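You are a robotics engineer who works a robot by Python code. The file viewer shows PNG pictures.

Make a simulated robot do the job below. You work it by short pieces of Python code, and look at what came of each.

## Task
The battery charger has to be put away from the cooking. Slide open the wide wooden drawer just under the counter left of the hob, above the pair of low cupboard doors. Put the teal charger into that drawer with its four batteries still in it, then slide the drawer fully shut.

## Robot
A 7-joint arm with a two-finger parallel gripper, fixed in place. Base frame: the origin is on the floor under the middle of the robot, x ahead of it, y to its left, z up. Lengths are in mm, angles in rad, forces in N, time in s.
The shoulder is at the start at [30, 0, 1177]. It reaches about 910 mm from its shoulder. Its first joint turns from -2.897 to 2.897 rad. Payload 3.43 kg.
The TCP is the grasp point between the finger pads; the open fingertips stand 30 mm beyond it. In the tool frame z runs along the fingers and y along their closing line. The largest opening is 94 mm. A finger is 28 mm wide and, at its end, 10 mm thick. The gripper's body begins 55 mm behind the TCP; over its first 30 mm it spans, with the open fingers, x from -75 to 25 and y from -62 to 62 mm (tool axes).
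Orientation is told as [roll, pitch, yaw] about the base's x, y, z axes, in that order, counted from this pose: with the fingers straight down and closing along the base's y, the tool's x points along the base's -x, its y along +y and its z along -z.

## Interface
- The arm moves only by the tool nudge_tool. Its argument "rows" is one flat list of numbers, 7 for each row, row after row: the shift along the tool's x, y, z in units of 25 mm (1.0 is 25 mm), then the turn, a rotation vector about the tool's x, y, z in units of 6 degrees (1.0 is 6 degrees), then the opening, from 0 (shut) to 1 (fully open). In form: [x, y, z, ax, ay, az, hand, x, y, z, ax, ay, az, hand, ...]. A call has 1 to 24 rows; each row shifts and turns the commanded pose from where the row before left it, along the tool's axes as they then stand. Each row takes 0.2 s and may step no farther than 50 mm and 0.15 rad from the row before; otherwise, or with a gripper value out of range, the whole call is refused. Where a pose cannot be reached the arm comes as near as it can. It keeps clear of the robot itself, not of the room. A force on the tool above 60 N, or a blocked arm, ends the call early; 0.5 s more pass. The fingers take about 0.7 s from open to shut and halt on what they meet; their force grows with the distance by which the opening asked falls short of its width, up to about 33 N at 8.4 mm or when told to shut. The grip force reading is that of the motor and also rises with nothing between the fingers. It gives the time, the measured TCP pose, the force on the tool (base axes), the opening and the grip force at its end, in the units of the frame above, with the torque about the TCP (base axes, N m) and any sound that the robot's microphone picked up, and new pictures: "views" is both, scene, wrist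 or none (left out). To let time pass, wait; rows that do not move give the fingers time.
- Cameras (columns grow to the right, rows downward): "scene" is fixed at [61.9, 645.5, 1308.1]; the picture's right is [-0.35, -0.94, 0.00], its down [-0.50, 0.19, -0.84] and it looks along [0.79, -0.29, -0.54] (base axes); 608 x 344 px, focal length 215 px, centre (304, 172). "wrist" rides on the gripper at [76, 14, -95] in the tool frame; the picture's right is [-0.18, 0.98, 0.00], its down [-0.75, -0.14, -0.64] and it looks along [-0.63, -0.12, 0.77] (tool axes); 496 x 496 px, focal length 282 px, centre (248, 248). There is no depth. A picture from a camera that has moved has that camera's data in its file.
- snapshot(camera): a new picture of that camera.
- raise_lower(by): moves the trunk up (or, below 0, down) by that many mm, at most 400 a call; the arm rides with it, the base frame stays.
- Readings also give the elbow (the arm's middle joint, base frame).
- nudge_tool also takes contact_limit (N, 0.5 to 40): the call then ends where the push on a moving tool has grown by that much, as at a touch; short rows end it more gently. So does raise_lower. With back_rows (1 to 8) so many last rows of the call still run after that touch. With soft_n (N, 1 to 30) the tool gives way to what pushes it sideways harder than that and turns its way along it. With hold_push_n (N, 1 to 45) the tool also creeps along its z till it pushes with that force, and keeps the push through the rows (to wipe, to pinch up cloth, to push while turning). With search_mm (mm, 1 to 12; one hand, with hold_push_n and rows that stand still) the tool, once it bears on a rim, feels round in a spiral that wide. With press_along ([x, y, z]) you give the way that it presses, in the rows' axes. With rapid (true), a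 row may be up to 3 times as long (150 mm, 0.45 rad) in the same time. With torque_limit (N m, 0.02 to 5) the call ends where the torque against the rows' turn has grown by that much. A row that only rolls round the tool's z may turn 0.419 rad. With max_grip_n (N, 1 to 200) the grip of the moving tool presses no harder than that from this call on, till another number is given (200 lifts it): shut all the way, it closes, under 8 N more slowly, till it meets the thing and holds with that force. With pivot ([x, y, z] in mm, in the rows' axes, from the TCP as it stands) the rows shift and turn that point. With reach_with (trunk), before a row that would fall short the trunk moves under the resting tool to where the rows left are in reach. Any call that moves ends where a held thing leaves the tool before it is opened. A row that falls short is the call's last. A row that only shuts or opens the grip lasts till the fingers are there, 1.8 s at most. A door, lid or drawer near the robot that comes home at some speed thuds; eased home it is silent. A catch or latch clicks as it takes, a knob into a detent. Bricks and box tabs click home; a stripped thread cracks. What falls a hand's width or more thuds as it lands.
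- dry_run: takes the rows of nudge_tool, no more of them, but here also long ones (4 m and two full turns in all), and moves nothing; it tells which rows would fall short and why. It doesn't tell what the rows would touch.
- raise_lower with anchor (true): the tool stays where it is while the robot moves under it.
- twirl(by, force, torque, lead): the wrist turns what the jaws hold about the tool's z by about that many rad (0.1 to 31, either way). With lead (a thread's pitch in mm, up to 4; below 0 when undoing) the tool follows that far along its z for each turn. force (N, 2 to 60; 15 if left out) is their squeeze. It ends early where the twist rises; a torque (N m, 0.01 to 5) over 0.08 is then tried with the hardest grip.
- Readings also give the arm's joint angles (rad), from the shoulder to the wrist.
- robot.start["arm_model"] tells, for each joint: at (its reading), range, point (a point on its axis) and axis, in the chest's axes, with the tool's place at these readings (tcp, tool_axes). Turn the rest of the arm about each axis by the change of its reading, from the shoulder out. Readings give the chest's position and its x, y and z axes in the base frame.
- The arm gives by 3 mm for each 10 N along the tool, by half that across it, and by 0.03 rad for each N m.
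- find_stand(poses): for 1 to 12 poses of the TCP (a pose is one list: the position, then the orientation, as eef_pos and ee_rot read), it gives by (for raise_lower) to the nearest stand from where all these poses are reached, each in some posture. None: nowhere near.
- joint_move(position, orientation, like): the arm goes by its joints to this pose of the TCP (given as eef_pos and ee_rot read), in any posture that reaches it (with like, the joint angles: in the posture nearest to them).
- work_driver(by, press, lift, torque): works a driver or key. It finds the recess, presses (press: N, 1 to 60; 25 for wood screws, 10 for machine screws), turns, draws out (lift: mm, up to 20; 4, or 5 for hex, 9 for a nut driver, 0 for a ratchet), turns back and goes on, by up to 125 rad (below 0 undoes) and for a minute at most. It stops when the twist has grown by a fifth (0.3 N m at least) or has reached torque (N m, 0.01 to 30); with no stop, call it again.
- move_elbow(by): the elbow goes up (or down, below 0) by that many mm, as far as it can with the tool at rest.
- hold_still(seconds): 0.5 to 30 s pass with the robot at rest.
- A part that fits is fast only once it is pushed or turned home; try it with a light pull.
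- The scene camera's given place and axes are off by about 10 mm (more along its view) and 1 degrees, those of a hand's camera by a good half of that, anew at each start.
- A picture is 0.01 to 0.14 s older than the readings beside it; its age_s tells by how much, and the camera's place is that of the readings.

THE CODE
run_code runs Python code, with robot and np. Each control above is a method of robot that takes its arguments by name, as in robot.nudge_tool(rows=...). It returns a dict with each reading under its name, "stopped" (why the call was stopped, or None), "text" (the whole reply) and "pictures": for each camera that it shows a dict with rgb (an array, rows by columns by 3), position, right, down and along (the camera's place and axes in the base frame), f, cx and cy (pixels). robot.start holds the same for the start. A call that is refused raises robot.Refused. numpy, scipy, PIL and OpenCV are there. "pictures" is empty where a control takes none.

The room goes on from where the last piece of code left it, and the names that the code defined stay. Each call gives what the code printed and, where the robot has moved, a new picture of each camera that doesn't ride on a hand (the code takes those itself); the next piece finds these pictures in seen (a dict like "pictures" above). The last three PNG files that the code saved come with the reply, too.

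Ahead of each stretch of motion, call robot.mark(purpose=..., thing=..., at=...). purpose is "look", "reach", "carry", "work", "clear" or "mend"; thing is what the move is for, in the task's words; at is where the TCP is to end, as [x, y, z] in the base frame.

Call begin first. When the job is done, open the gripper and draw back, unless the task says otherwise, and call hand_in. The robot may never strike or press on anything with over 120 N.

Request:
begin()

```text
The code runs in /workdir/runs/start0.
time: 0.0
eef_pos: [441.5, -184.2, 1170.3]
ee_rot: [0.0, -0.002, 0.0]
ft_force: [-0.3, -0.3, -0.9]
moment: [-0.01, -0.01, 0.0]
opening: 93.9
gripper_force: 0.0
joint angles: [0.354, 0.3, -0.082, 1.806, 0.028, 1.035, -0.449]
elbow: [160.9, -51.8, 1514.1]
trunk travel left (down, up): [-187.0, 403.0]
chest position: [0.6, 0.3, 1177.5]
chest axes: [[1.0, 0.0002, -0.0002], [-0.0002, 1.0, 0.0001], [0.0002, -0.0001, 1.0]]
at 0 s; pictures: scene
```

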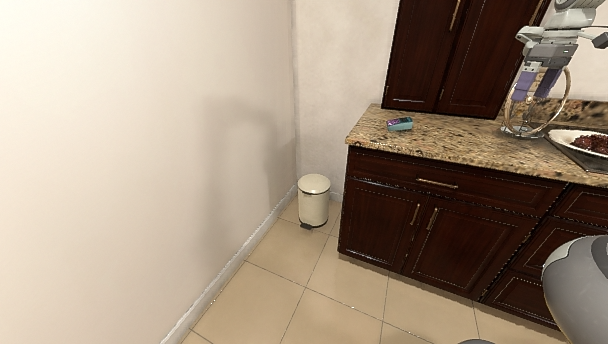

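```python
from PIL import Image
import json
print({k:v for k,v in robot.start.items() if k not in('pictures',)})
def save(p,name,crop=None,s=1):
    im=Image.fromarray(p['rgb'])
    if crop: im=im.crop(crop)
    if s!=1: im=im.resize((int(im.width*s),int(im.height*s)),Image.BICUBIC)
    im.save(name)
r=robot.snapshot(camera='scene'); S0=r['pictures']['scene']
r=robot.snapshot(camera='wrist'); W0=r['pictures']['wrist']
print({k:v for k,v in S0.items() if k!='rgb'});print({k:v for k,v in W0.items() if k!='rgb'})
save(S0,'s.png',(320,60,608,290),4); save(W0,'w.png',None,2)
save(S0,'s2.png',(370,100,430,150),14)
```

```text
{'stopped': None, 'text': 'time: 0.0\neef_pos: [441.5, -184.2, 1170.3]\nee_rot: [0.0, -0.002, 0.0]\nft_force: [-0.3, -0.3, -0.9]\nmoment: [-0.01, -0.01, 0.0]\nopening: 93.9\ngripper_force: 0.0\njoint angles: [0.354, 0.3, -0.082, 1.806, 0.028, 1.035, -0.449]\nelbow: [160.9, -51.8, 1514.1]\ntrunk travel left (down, up): [-187.0, 403.0]\nchest position: [0.6, 0.3, 1177.5]\nchest axes: [[1.0, 0.0002, -0.0002], [-0.0002, 1.0, 0.0001], [0.0002, -0.0001, 1.0]]', 'time': 0.0, 'eef_pos': [441.5, -184.2, 1170.3], 'ee_rot': [0.0, -0.002, 0.0], 'ft_force': [-0.3, -0.3, -0.9], 'moment': [-0.01, -0.01, 0.0], 'opening': 93.9, 'gripper_force': 0.0, 'joint angles': [0.354, 0.3, -0.082, 1.806, 0.028, 1.035, -0.449], 'elbow': [160.9, -51.8, 1514.1], 'trunk travel left (down, up)': [-187.0, 403.0], 'chest position': [0.6, 0.3, 1177.5], 'chest axes': [[1.0, 0.0002, -0.0002], [-0.0002, 1.0, 0.0001], [0.0002, -0.0001, 1.0]], 'arm_model': {'at': [0.35448, 0.3002, -0.08273, 1.80694, 0.02845, 1.03568, -0.4482], 'range': [[-2.86234, 2.86234], [-1.46608, 2.05949], [-2.56563, 2.56563], [0.03491, 2.56563], [-2.86234, 2.86234], [-2.00713, 2.00713], [-3.00197, 3.00197]], 'point': [[29.8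, 0.1, -165.4], [29.8, 0.1, 0.2], [60.0, -11.1, 104.6], [163.1, -52.6, 336.9], [264.1, -99.9, 314.4], [441.3, -185.1, 197.9], [441.3, -185.1, 127.9]], 'axis': [[0.0002, -0.0001, -1.0], [0.347, 0.9379, 0.0], [0.2771, -0.1026, 0.9553], [0.4199, 0.9073, -0.0244], [0.7754, -0.3726, -0.5098], [0.4331, 0.9013, 0.0001], [0.0002, -0.0001, -1.0]], 'slides': [False, False, False, False, False, False, False], 'tcp': [441.4, -185.1, -7.1], 'tool_axes': [[-1.0, -0.0002, -0.0002], [-0.0002, 1.0, -0.0001], [0.0002, -0.0001, -1.0]]}}
{'position': array([  61.9,  645.5, 1308.1]), 'right': array([-0.3503, -0.9367,  0.    ]), 'down': array([-0.5049,  0.1888, -0.8423]), 'along': array([ 0.7889, -0.295 , -0.5391]), 'f': 215.3, 'cx': 304.0, 'cy': 172.0, 'age_s': 0.069}
{'position': array([ 366.2, -170.4, 1264.8]), 'right': array([ 1.833e-01,  9.831e-01, -2.000e-04]), 'down': array([ 0.7538, -0.1405,  0.6419]), 'along': array([ 0.631 , -0.1179, -0.7668]), 'f': 281.8, 'cx': 248.0, 'cy': 248.0, 'age_s': 0.037}
at 0 s; pictures: s.png, w.png, s2.png
```

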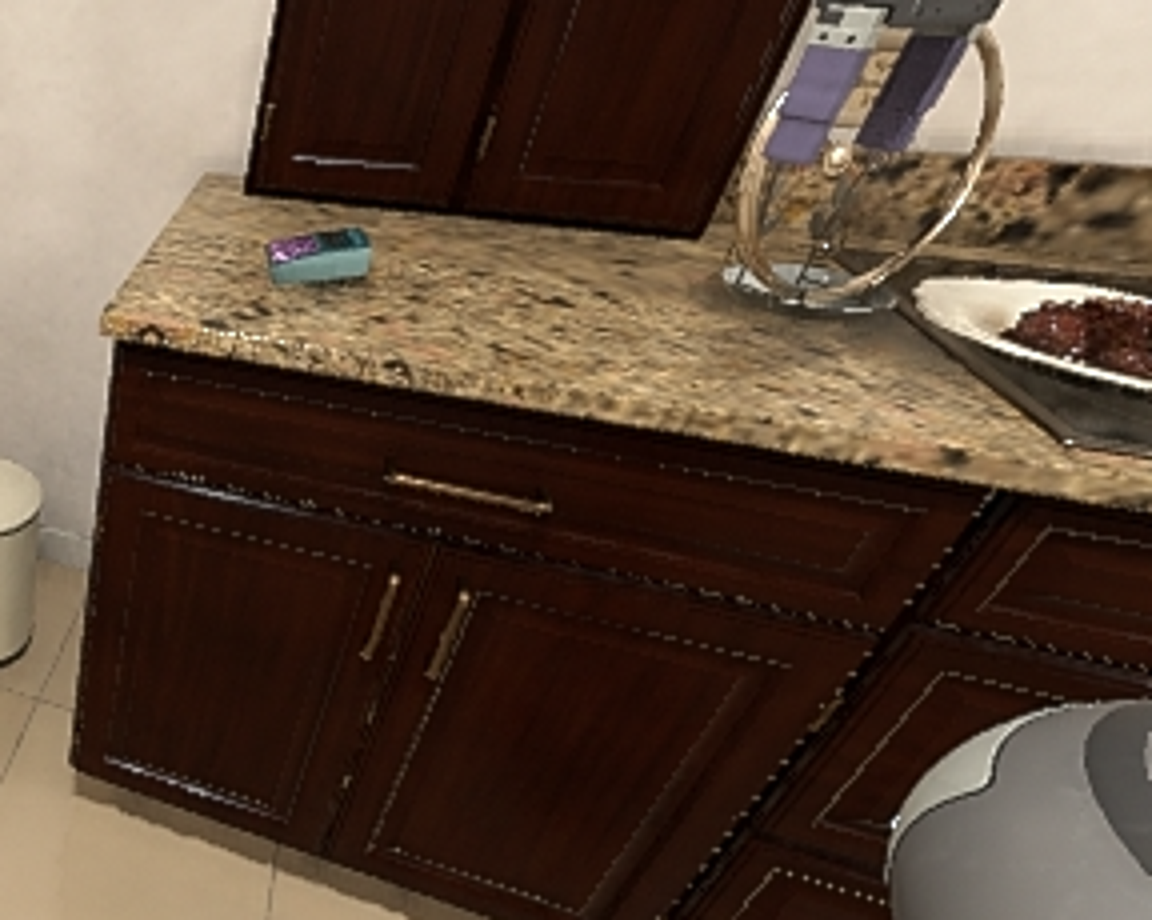

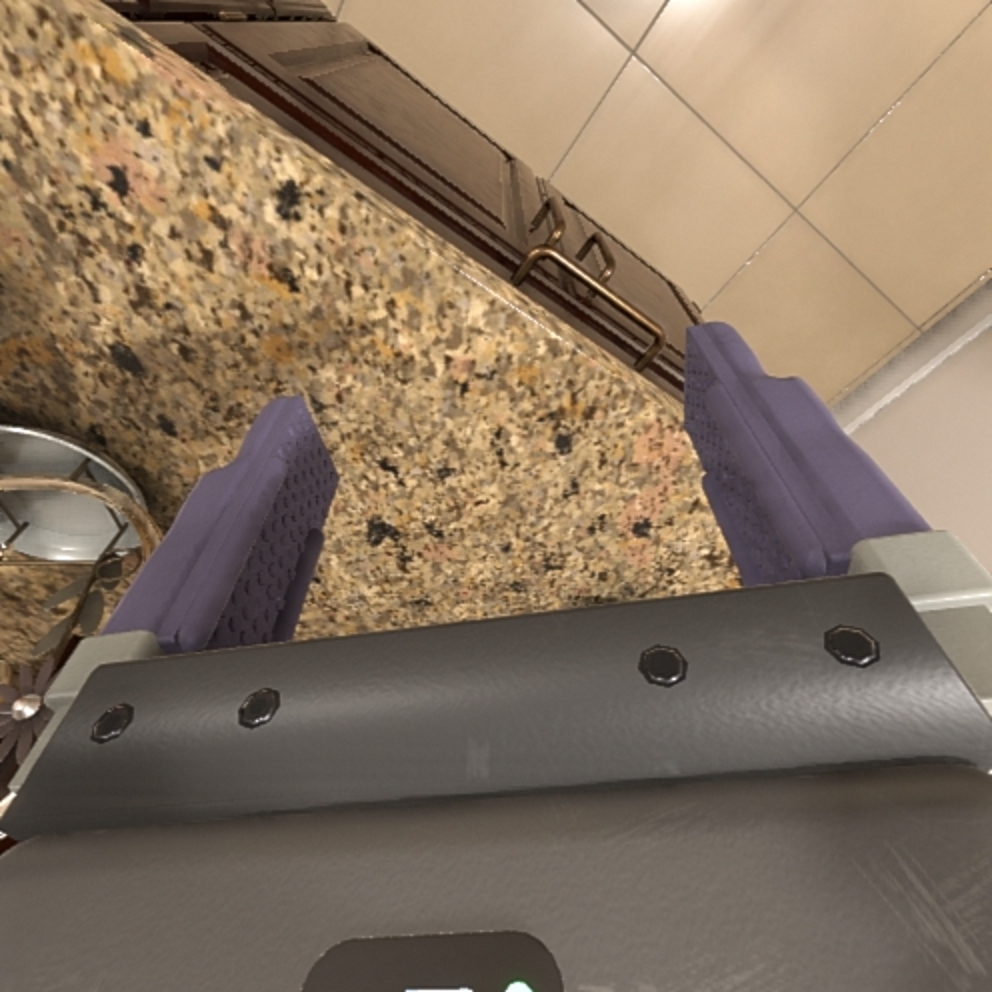

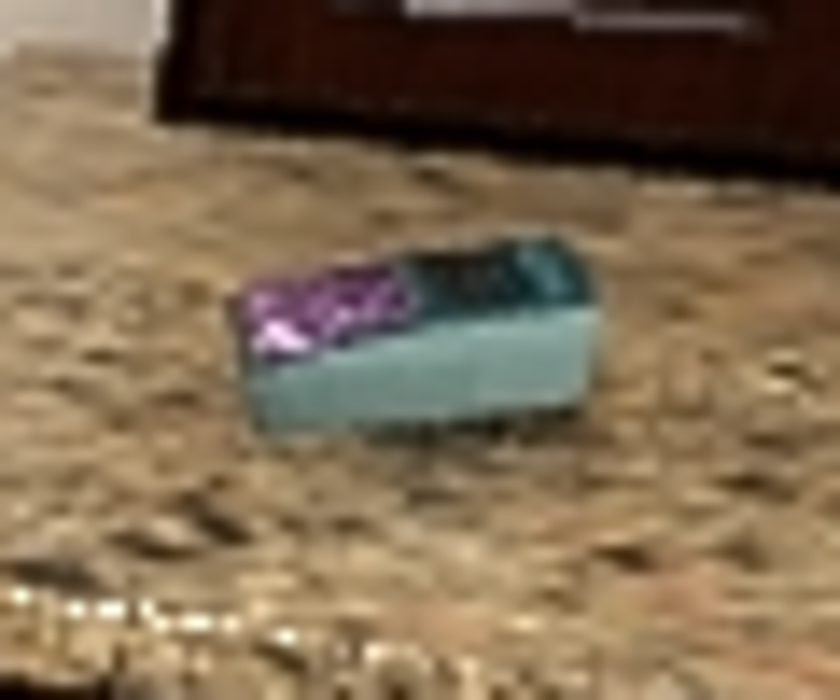

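```python
np.set_printoptions(precision=3,suppress=True)
def ray(p,u,v):
    d=np.array(p['along'])+np.array(p['right'])*(u-p['cx'])/p['f']+np.array(p['down'])*(v-p['cy'])/p['f']
    return np.array(p['position'],float),d/np.linalg.norm(d)
def tri(*obs):
    A=np.zeros((3,3));b=np.zeros(3);R=[ray(*o) for o in obs]
    for o,d in R:
        M=np.eye(3)-np.outer(d,d);A+=M;b+=M@o
    x=np.linalg.solve(A,b)
    return x,[round(float(np.linalg.norm(np.cross(x-o,d))),1) for o,d in R]
def onz(p,u,v,z):
    o,d=ray(p,u,v);return o+d*(z-o[2])/d[2]
def proj(p,X):
    d=np.array(X)-p['position'];z=d@p['along']
    return np.array([p['cx']+p['f']*(d@p['right'])/z,p['cy']+p['f']*(d@p['down'])/z])
print(tri((S0,418.2,179.5),(W0,331,166.5)));print(tri((S0,456.8,186.8),(W0,268,125)))
print('door handles tops',tri((S0,418.8,204.5),(W0,299,118)),tri((S0,436.2,209),(W0,276,99)))
for z in (880,900,920):
  print(z,[onz(S0,320+u/4,60+v/4,z) for u,v in[(103,312),(600,395),(1150,485),(207,175),(247,192),(700,238),(275,283),(368,275)]])
  print([onz(W0,u/2,v/2,z) for u,v in[(130,35),(400,222),(680,402)]])
print('floor',[onz(S0,u,v,0) for u,v in [(338,256),(420,282),(245,260),(308,287),(383,321)]])
print([onz(W0,u/2,v/2,0) for u,v in[(634,54),(797,209),(920,330),(552,178),(990,10)]])
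save(W0,'w.png',(220,70,380,210),6)
save(S0,'s.png',(400,160,480,240),12)
```

```text
(array([594.888, -66.217, 793.5  ]), [2.2, 2.2])
(array([ 501.434, -166.269,  796.705]), [5.6, 5.6])
door handles tops (array([556.924, -95.226, 663.738]), [12.1, 12.1]) (array([ 508.877, -138.43 ,  668.628]), [7.9, 7.9])
880 [array([906.014, 111.587, 880.   ]), array([ 545.019, -258.411,  880.   ]), array([ 265.353, -550.584,  880.   ]), array([1381.519, -376.573,  880.   ]), array([1266.62 , -376.697,  880.   ]), array([ 833.223, -858.028,  880.   ]), array([ 909.375, -147.741,  880.   ]), array([ 888.95, -283.62,  880.  ])]
[array([ 335.037, -361.472,  880.   ]), array([ 449.418, -247.818,  880.   ]), array([615.029, -70.674, 880.   ])]
900 [array([866.579, 136.531, 900.   ]), array([ 522.448, -216.182,  900.   ]), array([ 255.848, -494.705,  900.   ]), array([1319.869, -328.823,  900.   ]), array([1210.338, -328.942,  900.   ]), array([ 797.188, -787.786,  900.   ]), array([ 869.783, -110.682,  900.   ]), array([ 850.311, -240.213,  900.   ])]
[array([ 336.657, -351.541,  900.   ]), array([ 445.092, -243.794,  900.   ]), array([602.097, -75.857, 900.   ])]
920 [array([827.143, 161.474, 920.   ]), array([ 499.878, -173.953,  920.   ]), array([ 246.343, -438.827,  920.   ]), array([1258.219, -281.074,  920.   ]), array([1154.056, -281.187,  920.   ]), array([ 761.153, -717.544,  920.   ]), array([830.191, -73.624, 920.   ]), array([ 811.673, -196.807,  920.   ])]
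[array([ 338.276, -341.61 ,  920.   ]), array([ 440.767, -239.77 ,  920.   ]), array([589.164, -81.041, 920.   ])]
floor [array([870.815,  88.836,   0.   ]), array([ 523.645, -303.373,    0.   ]), array([1066.66 ,  703.041,    0.   ]), array([740.026, 365.685,   0.   ]), array([424.413,  53.202,  -0.   ])]
[array([450.555,  61.602,   0.   ]), array([765.189, 383.134,   0.   ]), array([1089.716,  706.845,    0.   ]), array([ 617.028, -104.24 ,    0.   ]), array([501.877, 658.069,   0.   ])]
at 0 s; pictures: w.png, s.png
```

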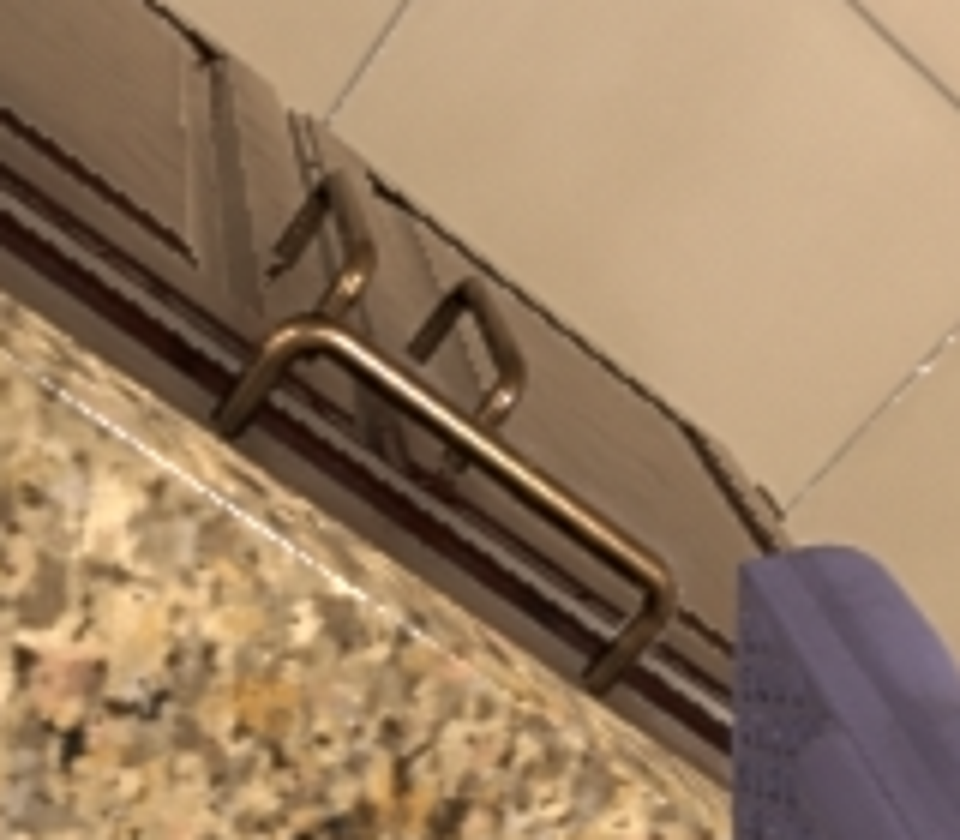

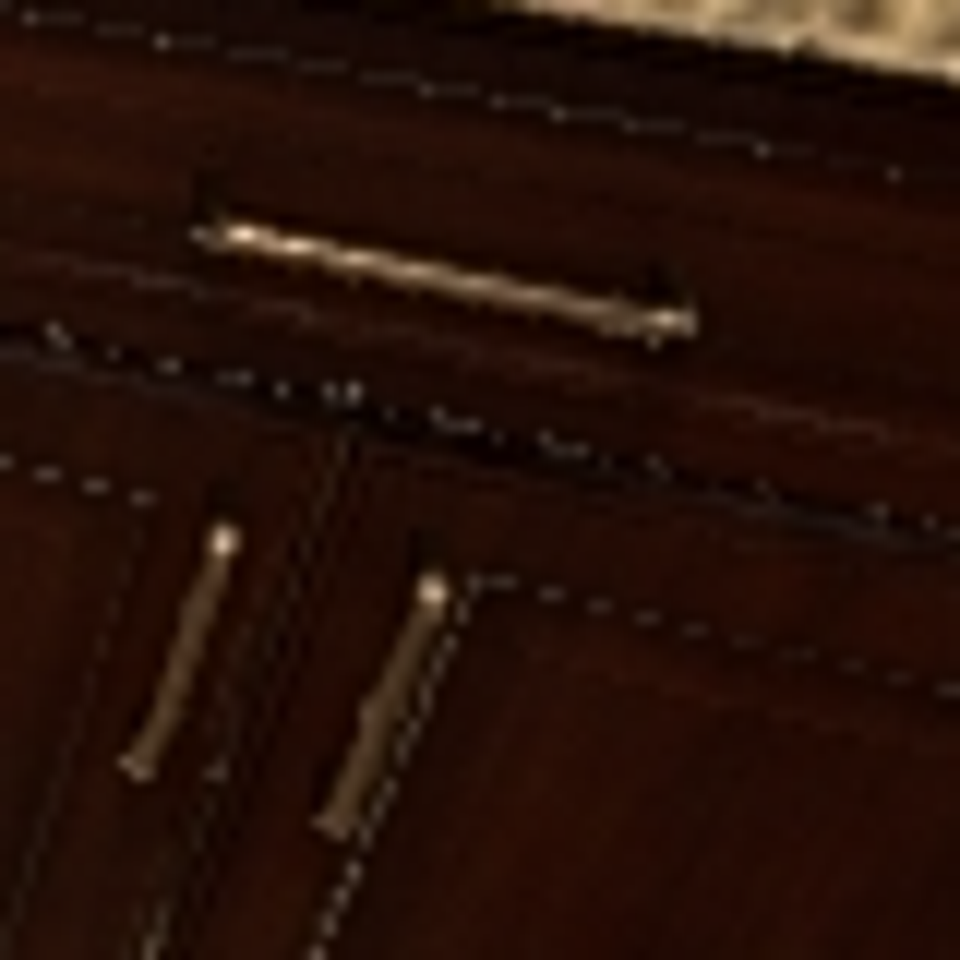

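```python
from scipy.spatial.transform import Rotation as Rot, Slerp
R0=np.diag([-1.,1,-1])
def R_of(e): return Rot.from_euler('xyz',e).as_matrix()@R0
def e_of(R): return Rot.from_matrix(R@R0.T).as_euler('xyz')
th=np.radians(46.0); T=np.array([np.cos(th),np.sin(th),0]); N=np.array([-np.sin(th),np.cos(th),0]); Z=np.array([0,0,1.])
def tn(t,n,z): return T*t+N*n+Z*z
def totn(p): return np.array([p@T,p@N,p[2]])
def Rhandle(a,s=1):
    a=np.radians(a); z=-N*np.cos(a)-Z*np.sin(a); x=-T*s; return np.c_[x,np.cross(z,x),z]
last=robot.start
def cur(): return np.array(last['eef_pos'],float),R_of(last['ee_rot'])
def rows_from(poses,start=None):
    p,R=start or cur(); out=[]
    for q,Q,h in poses:
        out+=list(R.T@(q-p)/25)+list(Rot.from_matrix(R.T@Q).as_rotvec()/np.radians(6))+[h]; p,R=q,Q
    return [float(x) for x in out]
H=np.array([548.,-116,796]); print(totn(H))
for s in (1,-1):
 for a in (0,15,30):
    R=Rhandle(a,s)
    r=robot.dry_run(rows=rows_from([(H+N*110+Z*150,Rhandle(50,s),.6),(H+N*80,R,.6),(H+N*8,R,.6),(H+N*130,R,0),(H+N*250,R,0)]))
    print(s,a,r['text'])
C=np.array([855.,-140,945])
for tilt in (0,20,30,40,50,60):
    R=Rot.from_euler('z',-0.16).as_matrix()@Rot.from_euler('y',-np.radians(tilt)).as_matrix()@R0
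    print(tilt,robot.find_stand(poses=[list(C)+list(e_of(R))])['text'])
```

```text
[ 297.229 -474.779  796.   ]
1 0 every row is in reach
1 15 every row is in reach
1 30 every row is in reach
-1 0 every row is in reach
-1 15 every row is in reach
-1 30 every row is in reach
0 by: None
20 by: None
30 by: None
40 by: None
50 by: None
60 by: -100.0
at 0 s; pictures: scene
```

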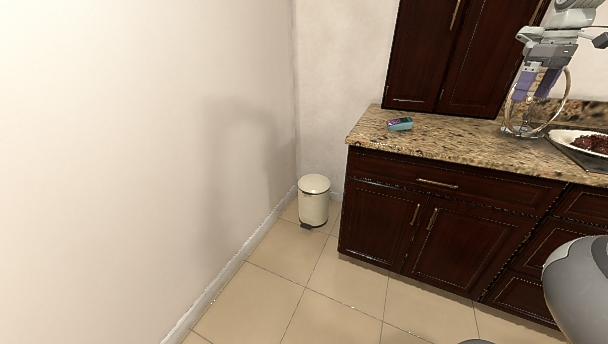

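```python
from scipy.optimize import least_squares
AM=robot.start['arm_model']; AT=np.array(AM['at']); RNG=np.array(AM['range']); PT=np.array(AM['point']); AX=np.array(AM['axis']); AX/=np.linalg.norm(AX,axis=1)[:,None]
def fk(q,chest=None,allp=False):
    chest=np.array(last['chest position']) if chest is None else chest
    R=np.eye(3);p=np.zeros(3);P=[]
    for i in range(7):
        P.append(R@PT[i]+p+chest)
        Ri=Rot.from_rotvec(AX[i]*(q[i]-AT[i])).as_matrix()
        p=p+R@(PT[i]-Ri@PT[i]);R=R@Ri
    o=(R@np.array(AM['tcp'])+p+chest,R@np.array(AM['tool_axes']).T)
    return o+(np.array(P),) if allp else o
for q4 in (0.035,.1,.2,.3,.4,.5,.6):
    q=AT.copy();q[3]=q4;P=fk(q,allp=True)[2];print(q4,np.linalg.norm(P[5]-P[1]))
def wcam(p,R):
    Rr=R_of(robot.start['ee_rot']);p0=np.array(robot.start['eef_pos'])
    d={k:R@Rr.T@W0[k] for k in('right','down','along')};d.update(position=p+R@Rr.T@(W0['position']-p0),f=W0['f'],cx=248,cy=248);return d
for (t,n,z,a) in[(240,-400,1080,60),(260,-370,1040,50),(270,-370,1000,45),(280,-370,980,35)]:
    c=wcam(tn(t,n,z),Rhandle(a));print(t,n,z,a,proj(c,C),proj(c,H))
for d in (700,720,740,760,780,800,820,840):
  for tilt in range(0,91,5):
    R=Rot.from_euler('z',-0.16).as_matrix()@Rot.from_euler('y',-np.radians(tilt)).as_matrix()@R0
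    f=robot.find_stand(poses=[[30+d*np.cos(.16),-d*np.sin(.16),950]+list(e_of(R))])
    if f['by'] is not None: print(d,tilt,f['by']);break
```

```text
0.035 701.1691100017182
0.1 702.8412394900138
0.2 703.9661778228972
0.3 703.3343328470761
0.4 700.9472913183438
0.5 696.8110480716374
0.6 690.9359918313892
240 -400 1080 60 [164.392 271.489] [314.836 131.747]
260 -370 1040 50 [163.749 256.123] [318.177 122.593]
270 -370 1000 45 [159.064 256.554] [318.262 124.117]
280 -370 980 35 [178.259 242.539] [345.114 117.733]
700 10 0.0
720 15 0.0
740 25 0.0
760 30 0.0
780 35 0.0
800 45 0.0
820 50 -100.0
840 60 -100.0
at 0 s; pictures: scene
```

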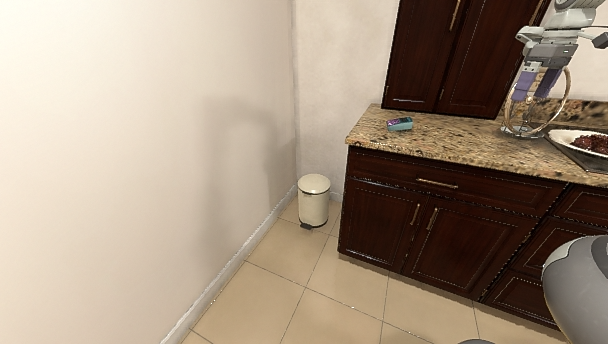

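```python
from scipy.interpolate import CubicSpline, PchipInterpolator
hand=1.0
def plan(wps,step=32,rstep=0.11,start=None,h0=None,nmin=2):
    """smooth path through waypoints (p,R,hand), eased at both ends"""
    p,R=start or cur(); W=[(p,R,hand if h0 is None else h0)]+list(wps)
    s=[0]
    for a,b in zip(W,W[1:]):
        s.append(s[-1]+max(np.linalg.norm(b[0]-a[0])/step,Rot.from_matrix(a[1].T@b[1]).magnitude()/rstep,1e-3))
    s=np.array(s); n=max(nmin,int(np.ceil(s[-1]+1.0)))
    w=np.ones(n); 
    if n>=3: w[0]=w[-1]=.5
    u=np.minimum(np.cumsum(w)/w.sum()*s[-1],s[-1])
    P=PchipInterpolator(s,np.array([totn(x[0]) for x in W]))(u)
    Q=Slerp(s,Rot.from_matrix([x[1] for x in W]))(u).as_matrix()
    Hh=np.interp(u,s,[x[2] for x in W])
    return [(tn(*a),b,float(c)) for a,b,c in zip(P,Q,Hh)]
def show(r):
    print(r['text']); print('stopped',r['stopped'],'tnz',totn(np.array(r['eef_pos'])))
def go(wps,step=32,rstep=0.11,extra=0,nmin=2,**kw):
    global last,hand
    P=plan(wps,step,rstep,nmin=nmin); P+= [P[-1]]*extra
    assert len(P)<=24,len(P)
    r=robot.nudge_tool(rows=rows_from(P),**kw); last=r; hand=P[-1][2]; show(r); return r
def dry(wps,step=32,rstep=0.11):
    P=plan(wps,step,rstep); print(len(P),robot.dry_run(rows=rows_from(P))['text'])
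wp=[(tn(255,-375,1040),Rhandle(38),1.0)]
dry(wp)
robot.mark(purpose='reach',thing='drawer handle',at=[float(x) for x in H])
r=go(wp,views='both'); W1=r['pictures']['wrist'];S1=r['pictures']['scene']
save(W1,'w.png',None,2)
```

```text
12 every row is in reach
time: 3.0
eef_pos: [445.8, -78.0, 1040.3]
ee_rot: [-0.908, 0.004, 0.803]
ft_force: [0.6, -0.5, -0.9]
moment: [0.05, -0.01, 0.0]
opening: 93.9
gripper_force: 0.1
joint angles: [-0.438, 0.485, -0.356, 2.47, -2.154, 0.651, 1.457]
elbow: [214.3, 72.3, 1484.2]
joints allow a turn about the tool's z of: [1.745, -5.236]
trunk travel left (down, up): [-187.0, 403.0]
chest position: [0.7, 0.4, 1177.5]
chest axes: [[1.0, 0.0, -0.0002], [0.0, 1.0, 0.0], [0.0002, 0.0, 1.0]]
stopped None tnz [ 253.57  -374.865 1040.3  ]
at 3 s; pictures: scene, w.png
```

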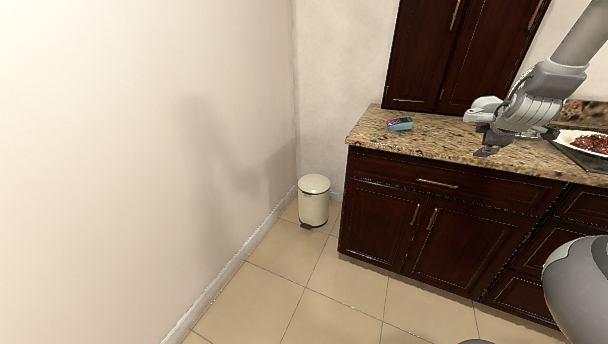

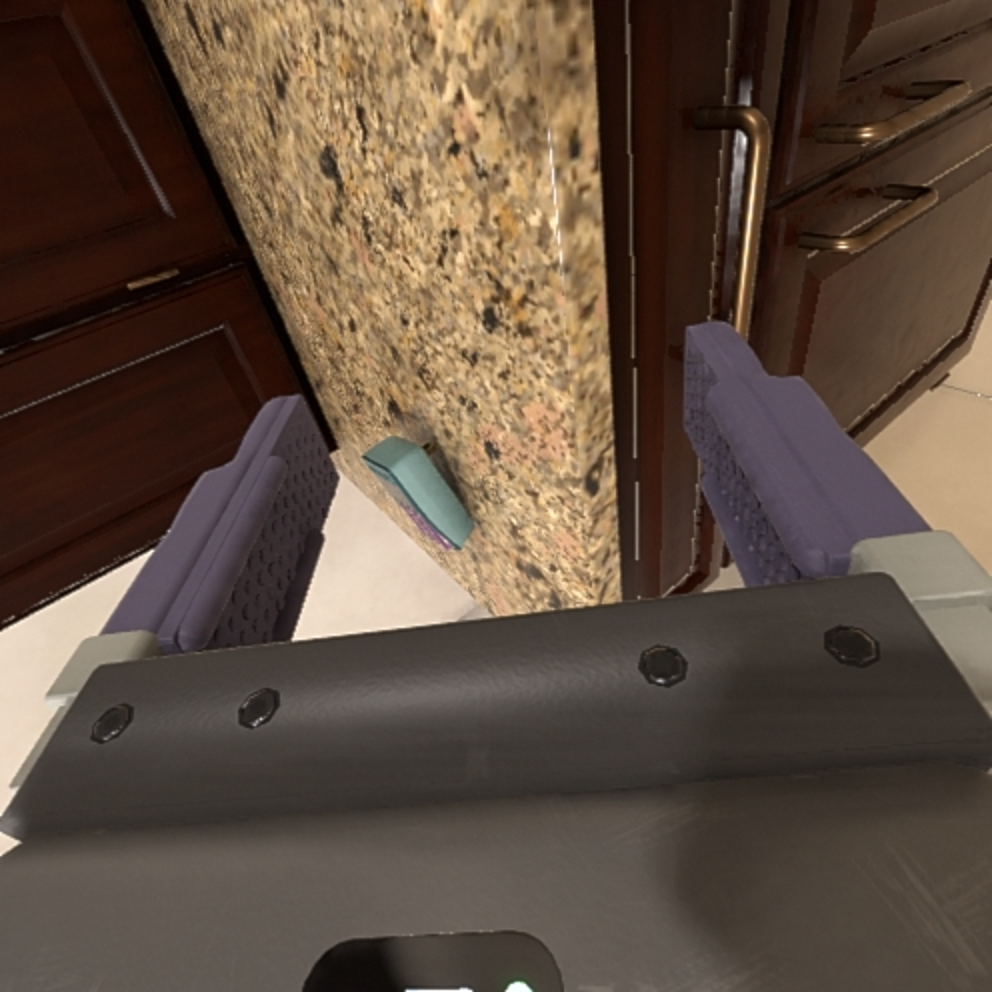

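```python
def upright(p,X,fov_mm,size=900):
    """re-project picture to a virtual level camera looking at X"""
    import cv2
    o=p['position'];a=np.array(X)-o;D=np.linalg.norm(a);a/=D
    r=np.cross(a,Z);r/=np.linalg.norm(r);d=np.cross(a,r);f=size*D/fov_mm
    u,v=np.meshgrid(np.arange(size),np.arange(size))
    V=a+((u-size/2)/f)[...,None]*r+((v-size/2)/f)[...,None]*d
    z=V@p['along'];mu=p['cx']+p['f']*(V@p['right'])/z-.5;mv=p['cy']+p['f']*(V@p['down'])/z-.5
    im=cv2.remap(np.ascontiguousarray(p['rgb']),mu.astype('f4'),mv.astype('f4'),cv2.INTER_CUBIC)
    return dict(rgb=im,position=o,along=a,right=r,down=d,f=f,cx=size/2,cy=size/2)
print(tri((W1,208,245),(S0,400,124)))
Cc=tri((W1,208,245),(S0,400,124))[0]
U1=upright(W1,Cc,200);US=upright(S0,Cc,200)
save(U1,'a.png');save(US,'b.png');save(W1,'c.png',(320,20,496,196),5)
```

```text
(array([ 827.234, -129.625,  946.474]), [0.8, 0.8])
at 3 s; pictures: a.png, b.png, c.png
```

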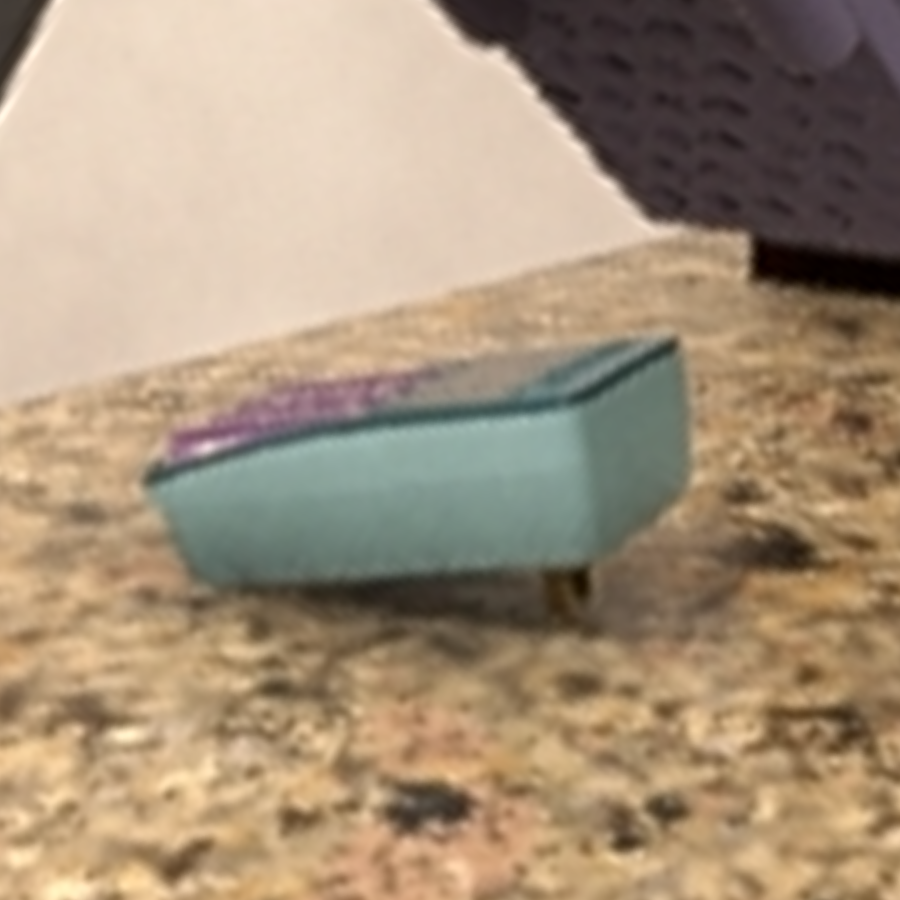

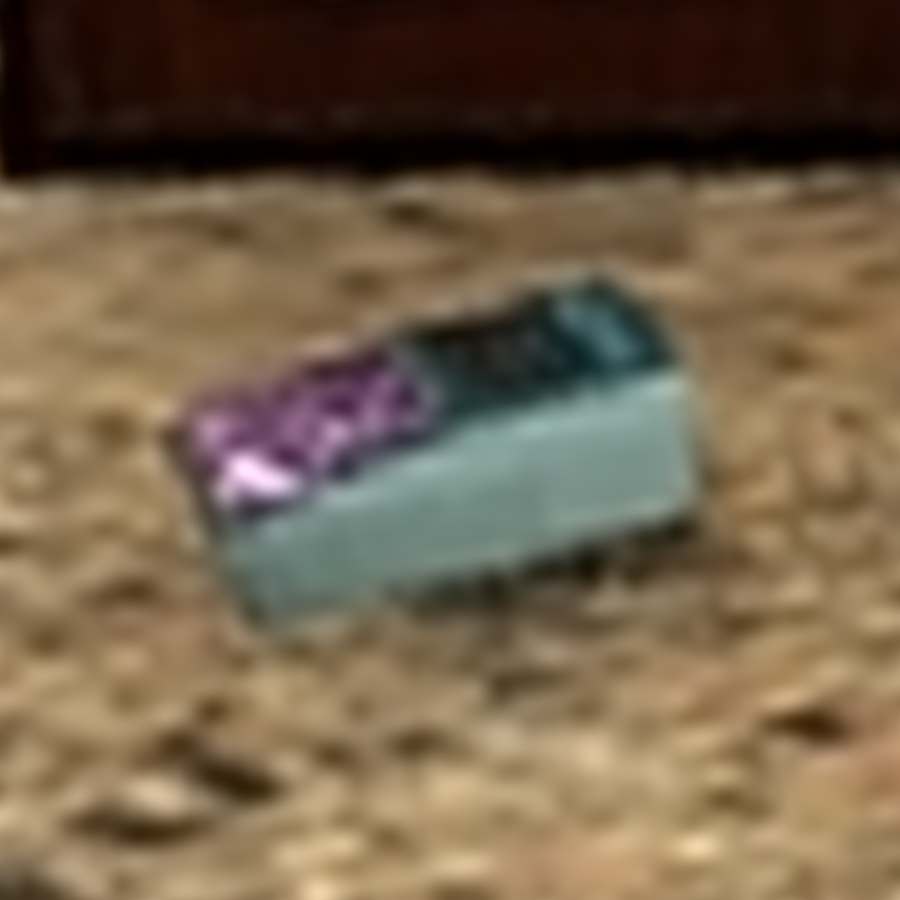

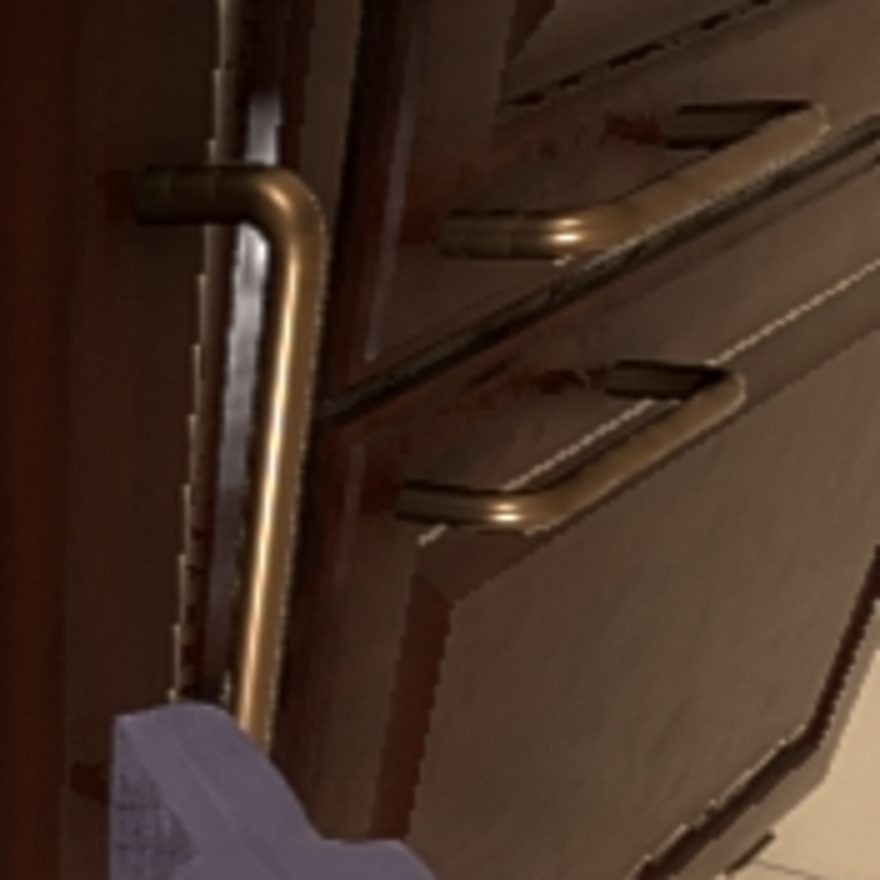

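```python
for nm,a,b in[('tnl',(148,483),(222,530)),('tnr',(578,402),(685,372)),('tfr',(677,340),(610,270)),('bnl',(205,585),(265,635)),('bnr',(592,565),(698,515))]:
    print(nm,tri((U1,*a),(US,*b)))
print('on counter',onz(U1,205,588,920),onz(U1,568,620,920))
def T3(*o):
    x,e=tri(*o);print(x,totn(x),e);return x
hb=T3((W1,378,61),(W0,270.8,125.5)); T3((W1,347.4,59),(W0,258,140.8))
T3((W1,320+575/5,20+235/5),(W0,220+350/6,70+285/6));T3((W1,320+510/5,20+512/5),(W0,220+505/6,70+400/6))
def plane(p,a,b):
    o,d1=ray(p,*a);_,d2=ray(p,*b);n=np.cross(d1,d2);n/=np.linalg.norm(n);return n,n@o
def hit(p,uv,pl):
    o,d=ray(p,*uv);return o+d*(pl[1]-pl[0]@o)/(pl[0]@d)
pl=plane(W0,(220+350/6,70+350/6),(220+640/6,70+560/6))
for uv in[(320+299/5,20+280/5),(320+277/5,20+500/5),(320+256/5,20+710/5)]:
    x=hit(W1,uv,pl);print('bar',x,totn(x))
pl=plane(W0,(220+45/6,70+380/6),(220+420/6,70+635/6))
for uv in[(550/2,140/2),(562/2,270/2)]:
    x=hit(W1,uv,pl);print('edge',x,totn(x))
for uv in[(593/2,5/2),(606/2,280/2),(622/2,595/2)]:
    x=onz(W1,*uv,890);print('lower edge',x,totn(x))
# counter spots
T3((W1,491/2,318/2),(W0,563/2,441/2));T3((W1,492/2,451/2),(W0,641/2,527/2));T3((W1,331/2,163/2),(W0,381/2,531/2))
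```

```text
tnl (array([829.954, -63.058, 941.839]), [1.6, 1.6])
tnr (array([ 775.452, -149.654,  970.989]), [0.6, 0.6])
tfr (array([ 826.785, -180.789,  973.878]), [3.5, 3.5])
bnl (array([829.367, -74.648, 916.382]), [0.2, 0.2])
bnr (array([ 773.681, -152.75 ,  937.576]), [0.9, 0.9])
on counter [816.142 -74.599 920.   ] [ 787.316 -150.136  920.   ]
[ 508.461 -161.557  791.383] [ 236.993 -477.983  791.383] [2.2, 2.2]
[ 525.915 -185.153  800.246] [ 232.143 -506.93   800.246] [1.8, 1.8]
[ 538.098 -141.148  653.517] [ 272.261 -485.125  653.517] [1.8, 1.8]
[583.697 -93.108 659.792] [ 338.494 -484.555  659.792] [2.4, 2.4]
bar [ 514.488 -151.776  788.971] [ 248.215 -475.524  788.971]
bar [ 544.183 -121.22   788.941] [ 290.823 -475.659  788.941]
bar [578.287 -86.128 788.905] [ 339.757 -475.814  788.905]
edge [ 501.845 -186.316  912.956] [ 214.587 -490.423  912.956]
edge [ 538.124 -149.664  913.457] [ 266.153 -491.059  913.457]
lower edge [ 471.872 -209.889  890.   ] [ 176.808 -485.237  890.   ]
lower edge [ 543.786 -137.943  890.   ] [ 278.517 -486.99   890.   ]
lower edge [711.299  31.259 890.   ] [ 516.596 -489.952  890.   ]
[ 608.41  -166.325  916.311] [ 302.993 -553.193  916.311] [1.6, 1.6]
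[ 708.469 -110.942  915.908] [ 412.339 -586.697  915.908] [1.3, 1.3]
[ 670.105 -329.187  916.316] [ 228.697 -710.706  916.316] [3.4, 3.4]
at 3 s; pictures: none, as the robot has not moved
```

```python
wp=[(tn(290,-382,880),Rhandle(19),.65),(tn(302,-425,798),Rhandle(10),.5)]
dry(wp+[(tn(302,-468,791),Rhandle(10),.5),(tn(302,-218,791),Rhandle(10),0)])
robot.mark(purpose='reach',thing='drawer handle',at=[float(x) for x in tn(302,-468,791)])
r=go(wp,views='both'); W2=r['pictures']['wrist'];S2=r['pictures']['scene']
save(W2,'w.png',None,2);save(S2,'s.png',(400,60,608,344),4)
print([proj(W2,tn(t,-476,790))*2 for t in(237,270,302,340,367)])
```

```text
19 every row is in reach
time: 5.9
eef_pos: [516.8, -77.0, 798.1]
ee_rot: [-1.396, -0.003, 0.808]
ft_force: [0.0, 0.9, 0.0]
moment: [-0.02, 0.0, -0.02]
opening: 46.1
gripper_force: 0.2
joint angles: [-0.45, 1.518, -0.25, 1.826, -2.04, 1.25, 1.868]
elbow: [363.7, 153.4, 1159.2]
joints allow a turn about the tool's z of: [1.571, -5.061]
trunk travel left (down, up): [-187.0, 403.0]
chest position: [-0.8, 0.7, 1176.2]
chest axes: [[1.0, 0.0, -0.0003], [0.0, 1.0, -0.0001], [0.0003, 0.0001, 1.0]]
stopped None tnz [ 303.61  -425.244  798.1  ]
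[array([428.936, 101.44 ]), array([463.52 , 259.245]), array([488.479, 373.13 ]), array([511.016, 475.965]), array([523.768, 534.15 ])]
at 6 s; pictures: scene, w.png, s.png
```

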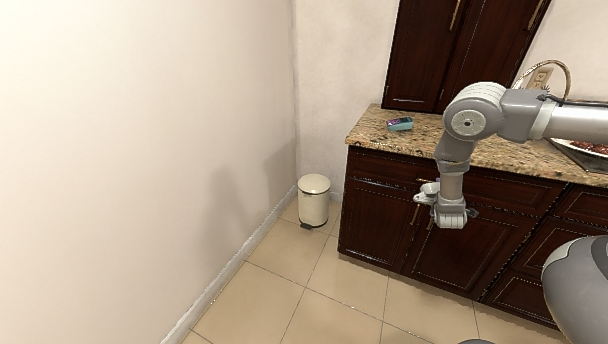

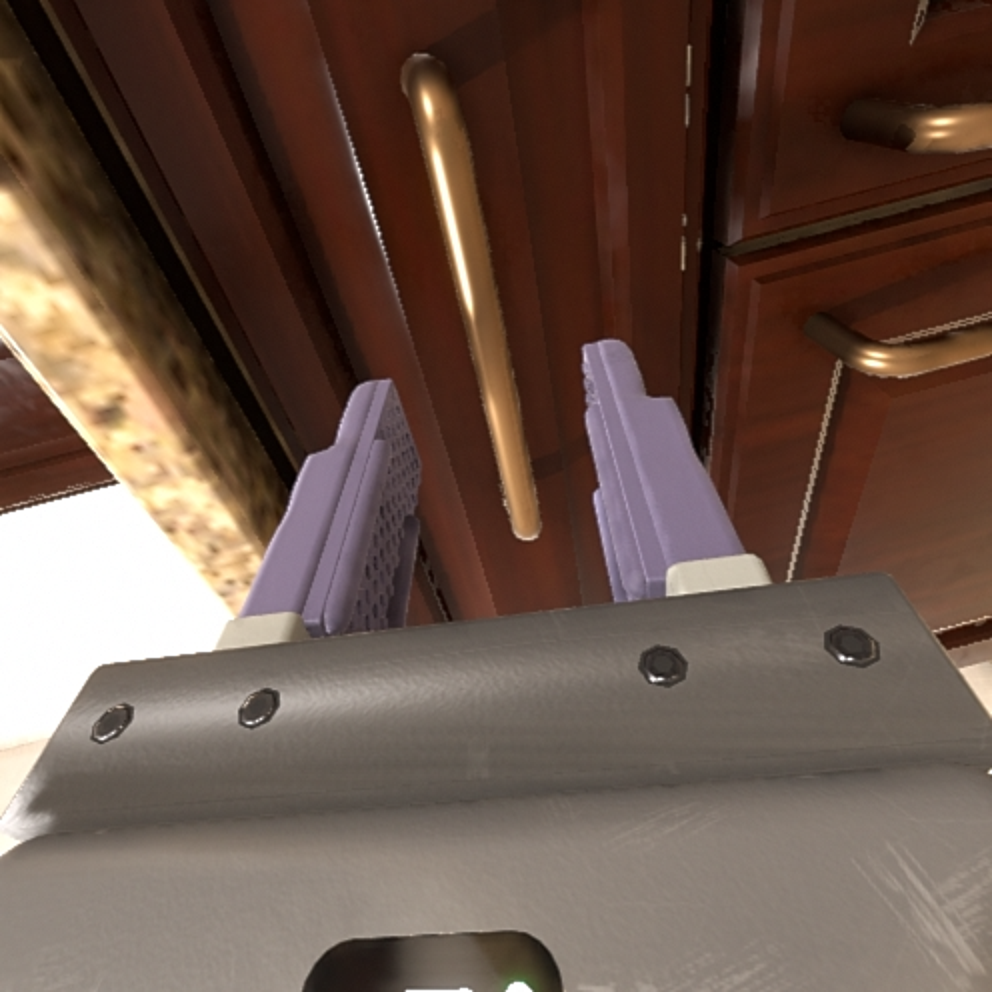

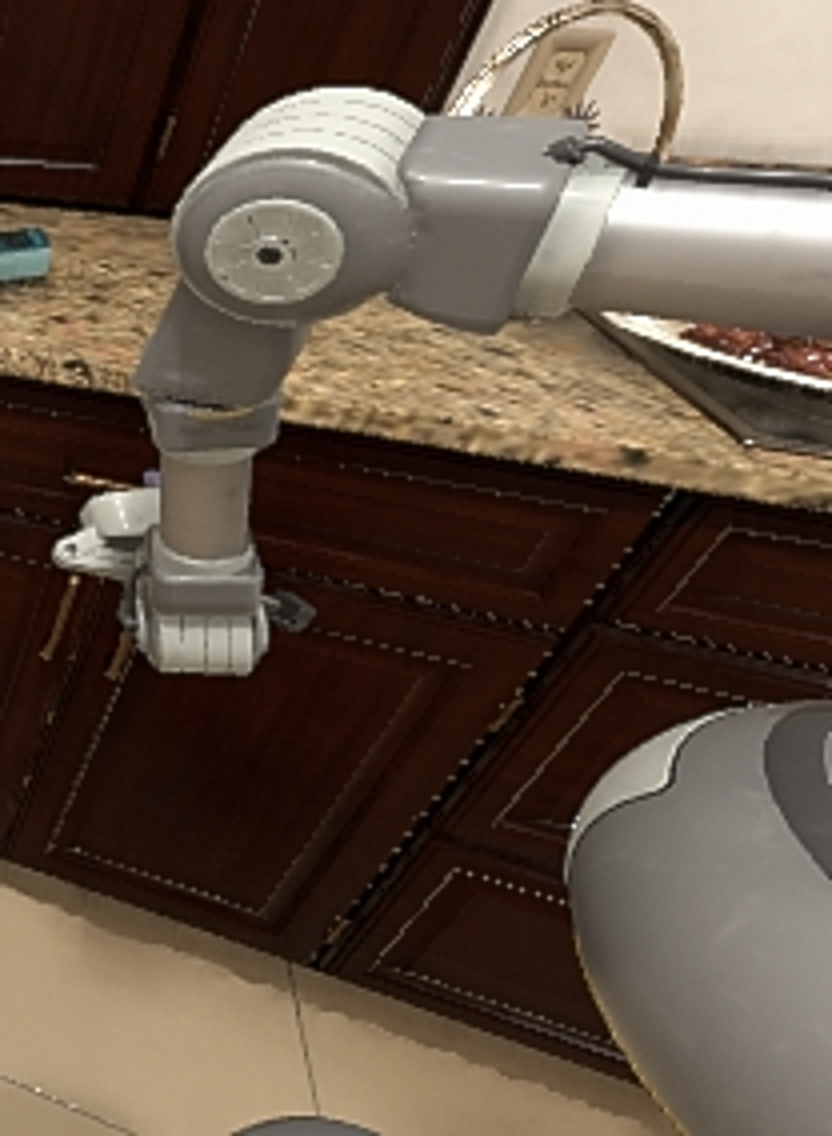

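```python
pl=plane(W2,(447/2,160/2),(523/2,510/2))
for uv in[(320+299/5,20+280/5),(320+277/5,20+500/5),(320+256/5,20+710/5)]:
    x=hit(W1,uv,pl);print('bar',x,totn(x))
T3((W1,347.4,59),(W2,424/2,80/2))
r=go([(tn(302,-467,791.5),Rhandle(10),.4)],step=18)
P=cur()
r=robot.nudge_tool(rows=[0,0,0,0,0,0,0],views='wrist');last=r;hand=0;show(r)
W3=r['pictures']['wrist'];save(W3,'w.png',None,2)
```

```text
bar [ 514.537 -151.797  788.891] [ 248.234 -475.574  788.891]
bar [ 544.338 -121.254  788.721] [ 290.906 -475.795  788.721]
bar [578.599 -86.142 788.527] [ 339.963 -476.048  788.527]
[ 533.84  -190.364  787.368] [ 233.9   -516.25   787.368] [1.2, 1.2]
time: 7.2
eef_pos: [545.4, -107.4, 791.2]
ee_rot: [-1.397, -0.003, 0.799]
ft_force: [-0.1, -0.3, -0.4]
moment: [-0.01, 0.0, 0.01]
opening: 39.0
gripper_force: 0.0
joint angles: [-0.387, 1.546, -0.295, 1.731, -2.08, 1.192, 1.836]
elbow: [372.1, 130.0, 1150.4]
joints allow a turn about the tool's z of: [1.92, -5.061]
trunk travel left (down, up): [-187.0, 403.0]
chest position: [-0.8, 0.7, 1176.2]
chest axes: [[1.0, 0.0, -0.0003], [0.0, 1.0, 0.0], [0.0003, 0.0, 1.0]]
stopped None tnz [ 301.61  -466.934  791.2  ]
time: 7.9
eef_pos: [546.6, -107.0, 790.5]
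ee_rot: [-1.398, -0.001, 0.801]
ft_force: [-0.4, -1.0, 1.4]
mean force: [0.04, 0.33, 0.54]
moment: [-0.04, 0.01, 0.05]
opening: 10.9
gripper_force: 32.9
joint angles: [-0.387, 1.546, -0.297, 1.731, -2.082, 1.192, 1.836]
elbow: [373.5, 125.9, 1148.3]
joints allow a turn about the tool's z of: [1.92, -5.061]
trunk travel left (down, up): [-187.0, 403.0]
chest position: [-0.9, 0.6, 1176.2]
chest axes: [[1.0, 0.0, -0.0002], [0.0, 1.0, 0.0], [0.0002, 0.0, 1.0]]
stopped None tnz [ 302.731 -467.52   790.5  ]
at 8 s; pictures: scene, w.png
```

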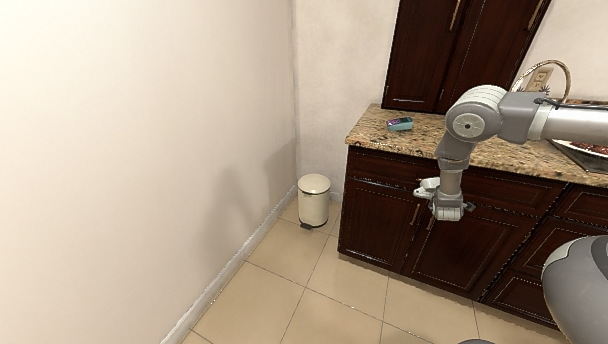

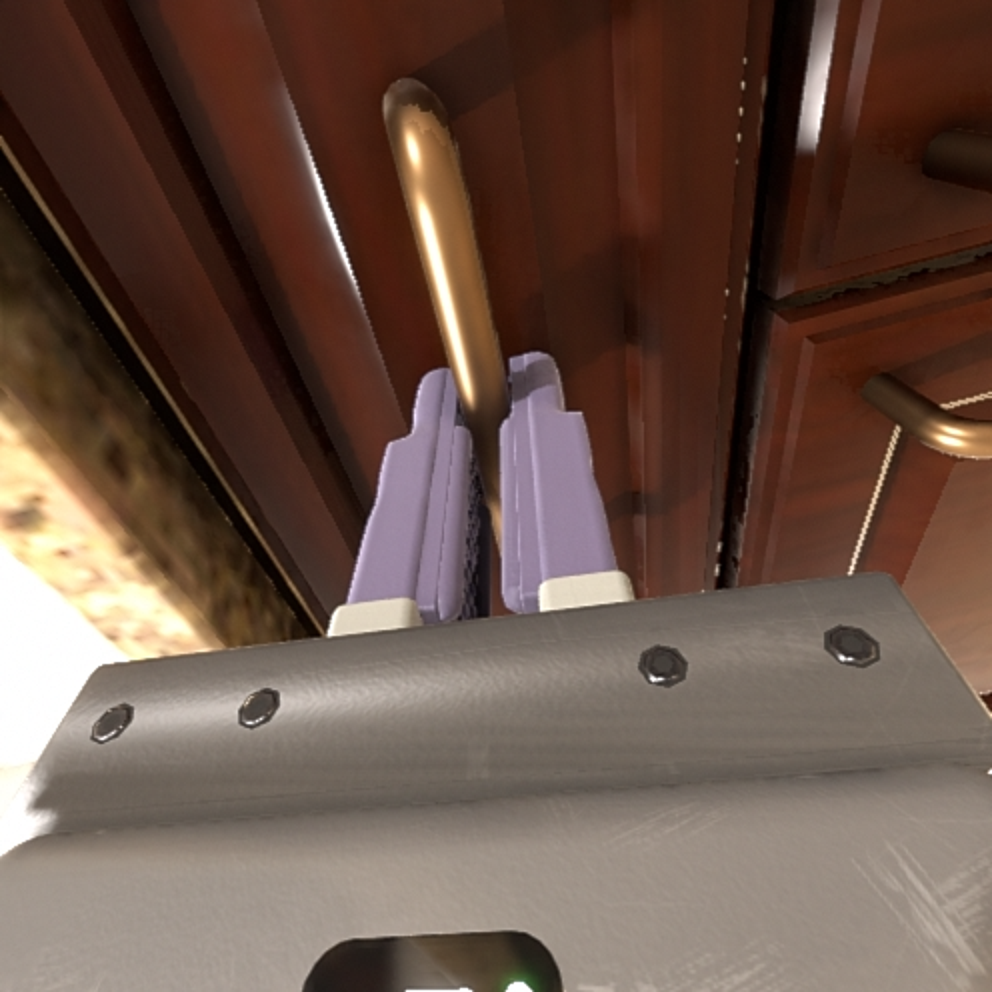

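```python
p,R=cur(); Hshut=p.copy()
robot.mark(purpose='work',thing='wide wooden drawer',at=[float(x) for x in p+N*250])
r=go([(p+N*250,R,0)],step=20,soft_n=8,views='both'); W4=r['pictures']['wrist'];S4=r['pictures']['scene']
save(W4,'w.png',None,2);save(S4,'s.png',(300,90,608,344),4)
```

```text
time: 11.4
eef_pos: [369.6, 67.6, 790.7]
ee_rot: [-1.398, -0.001, 0.799]
ft_force: [9.4, 3.4, 0.4]
moment: [-0.11, 0.07, -0.13]
opening: 10.7
gripper_force: 33.1
joint angles: [-0.733, 1.531, 0.068, 1.965, -1.665, 1.494, 1.923]
elbow: [299.3, 245.1, 1155.2]
joints allow a turn about the tool's z of: [1.047, -4.887]
trunk travel left (down, up): [-187.0, 403.0]
chest position: [0.8, 0.8, 1176.4]
chest axes: [[1.0, 0.0, -0.0011], [0.0, 1.0, -0.0005], [0.0011, 0.0005, 1.0]]
stopped None tnz [ 305.373 -218.909  790.7  ]
at 11 s; pictures: scene, w.png, s.png
```

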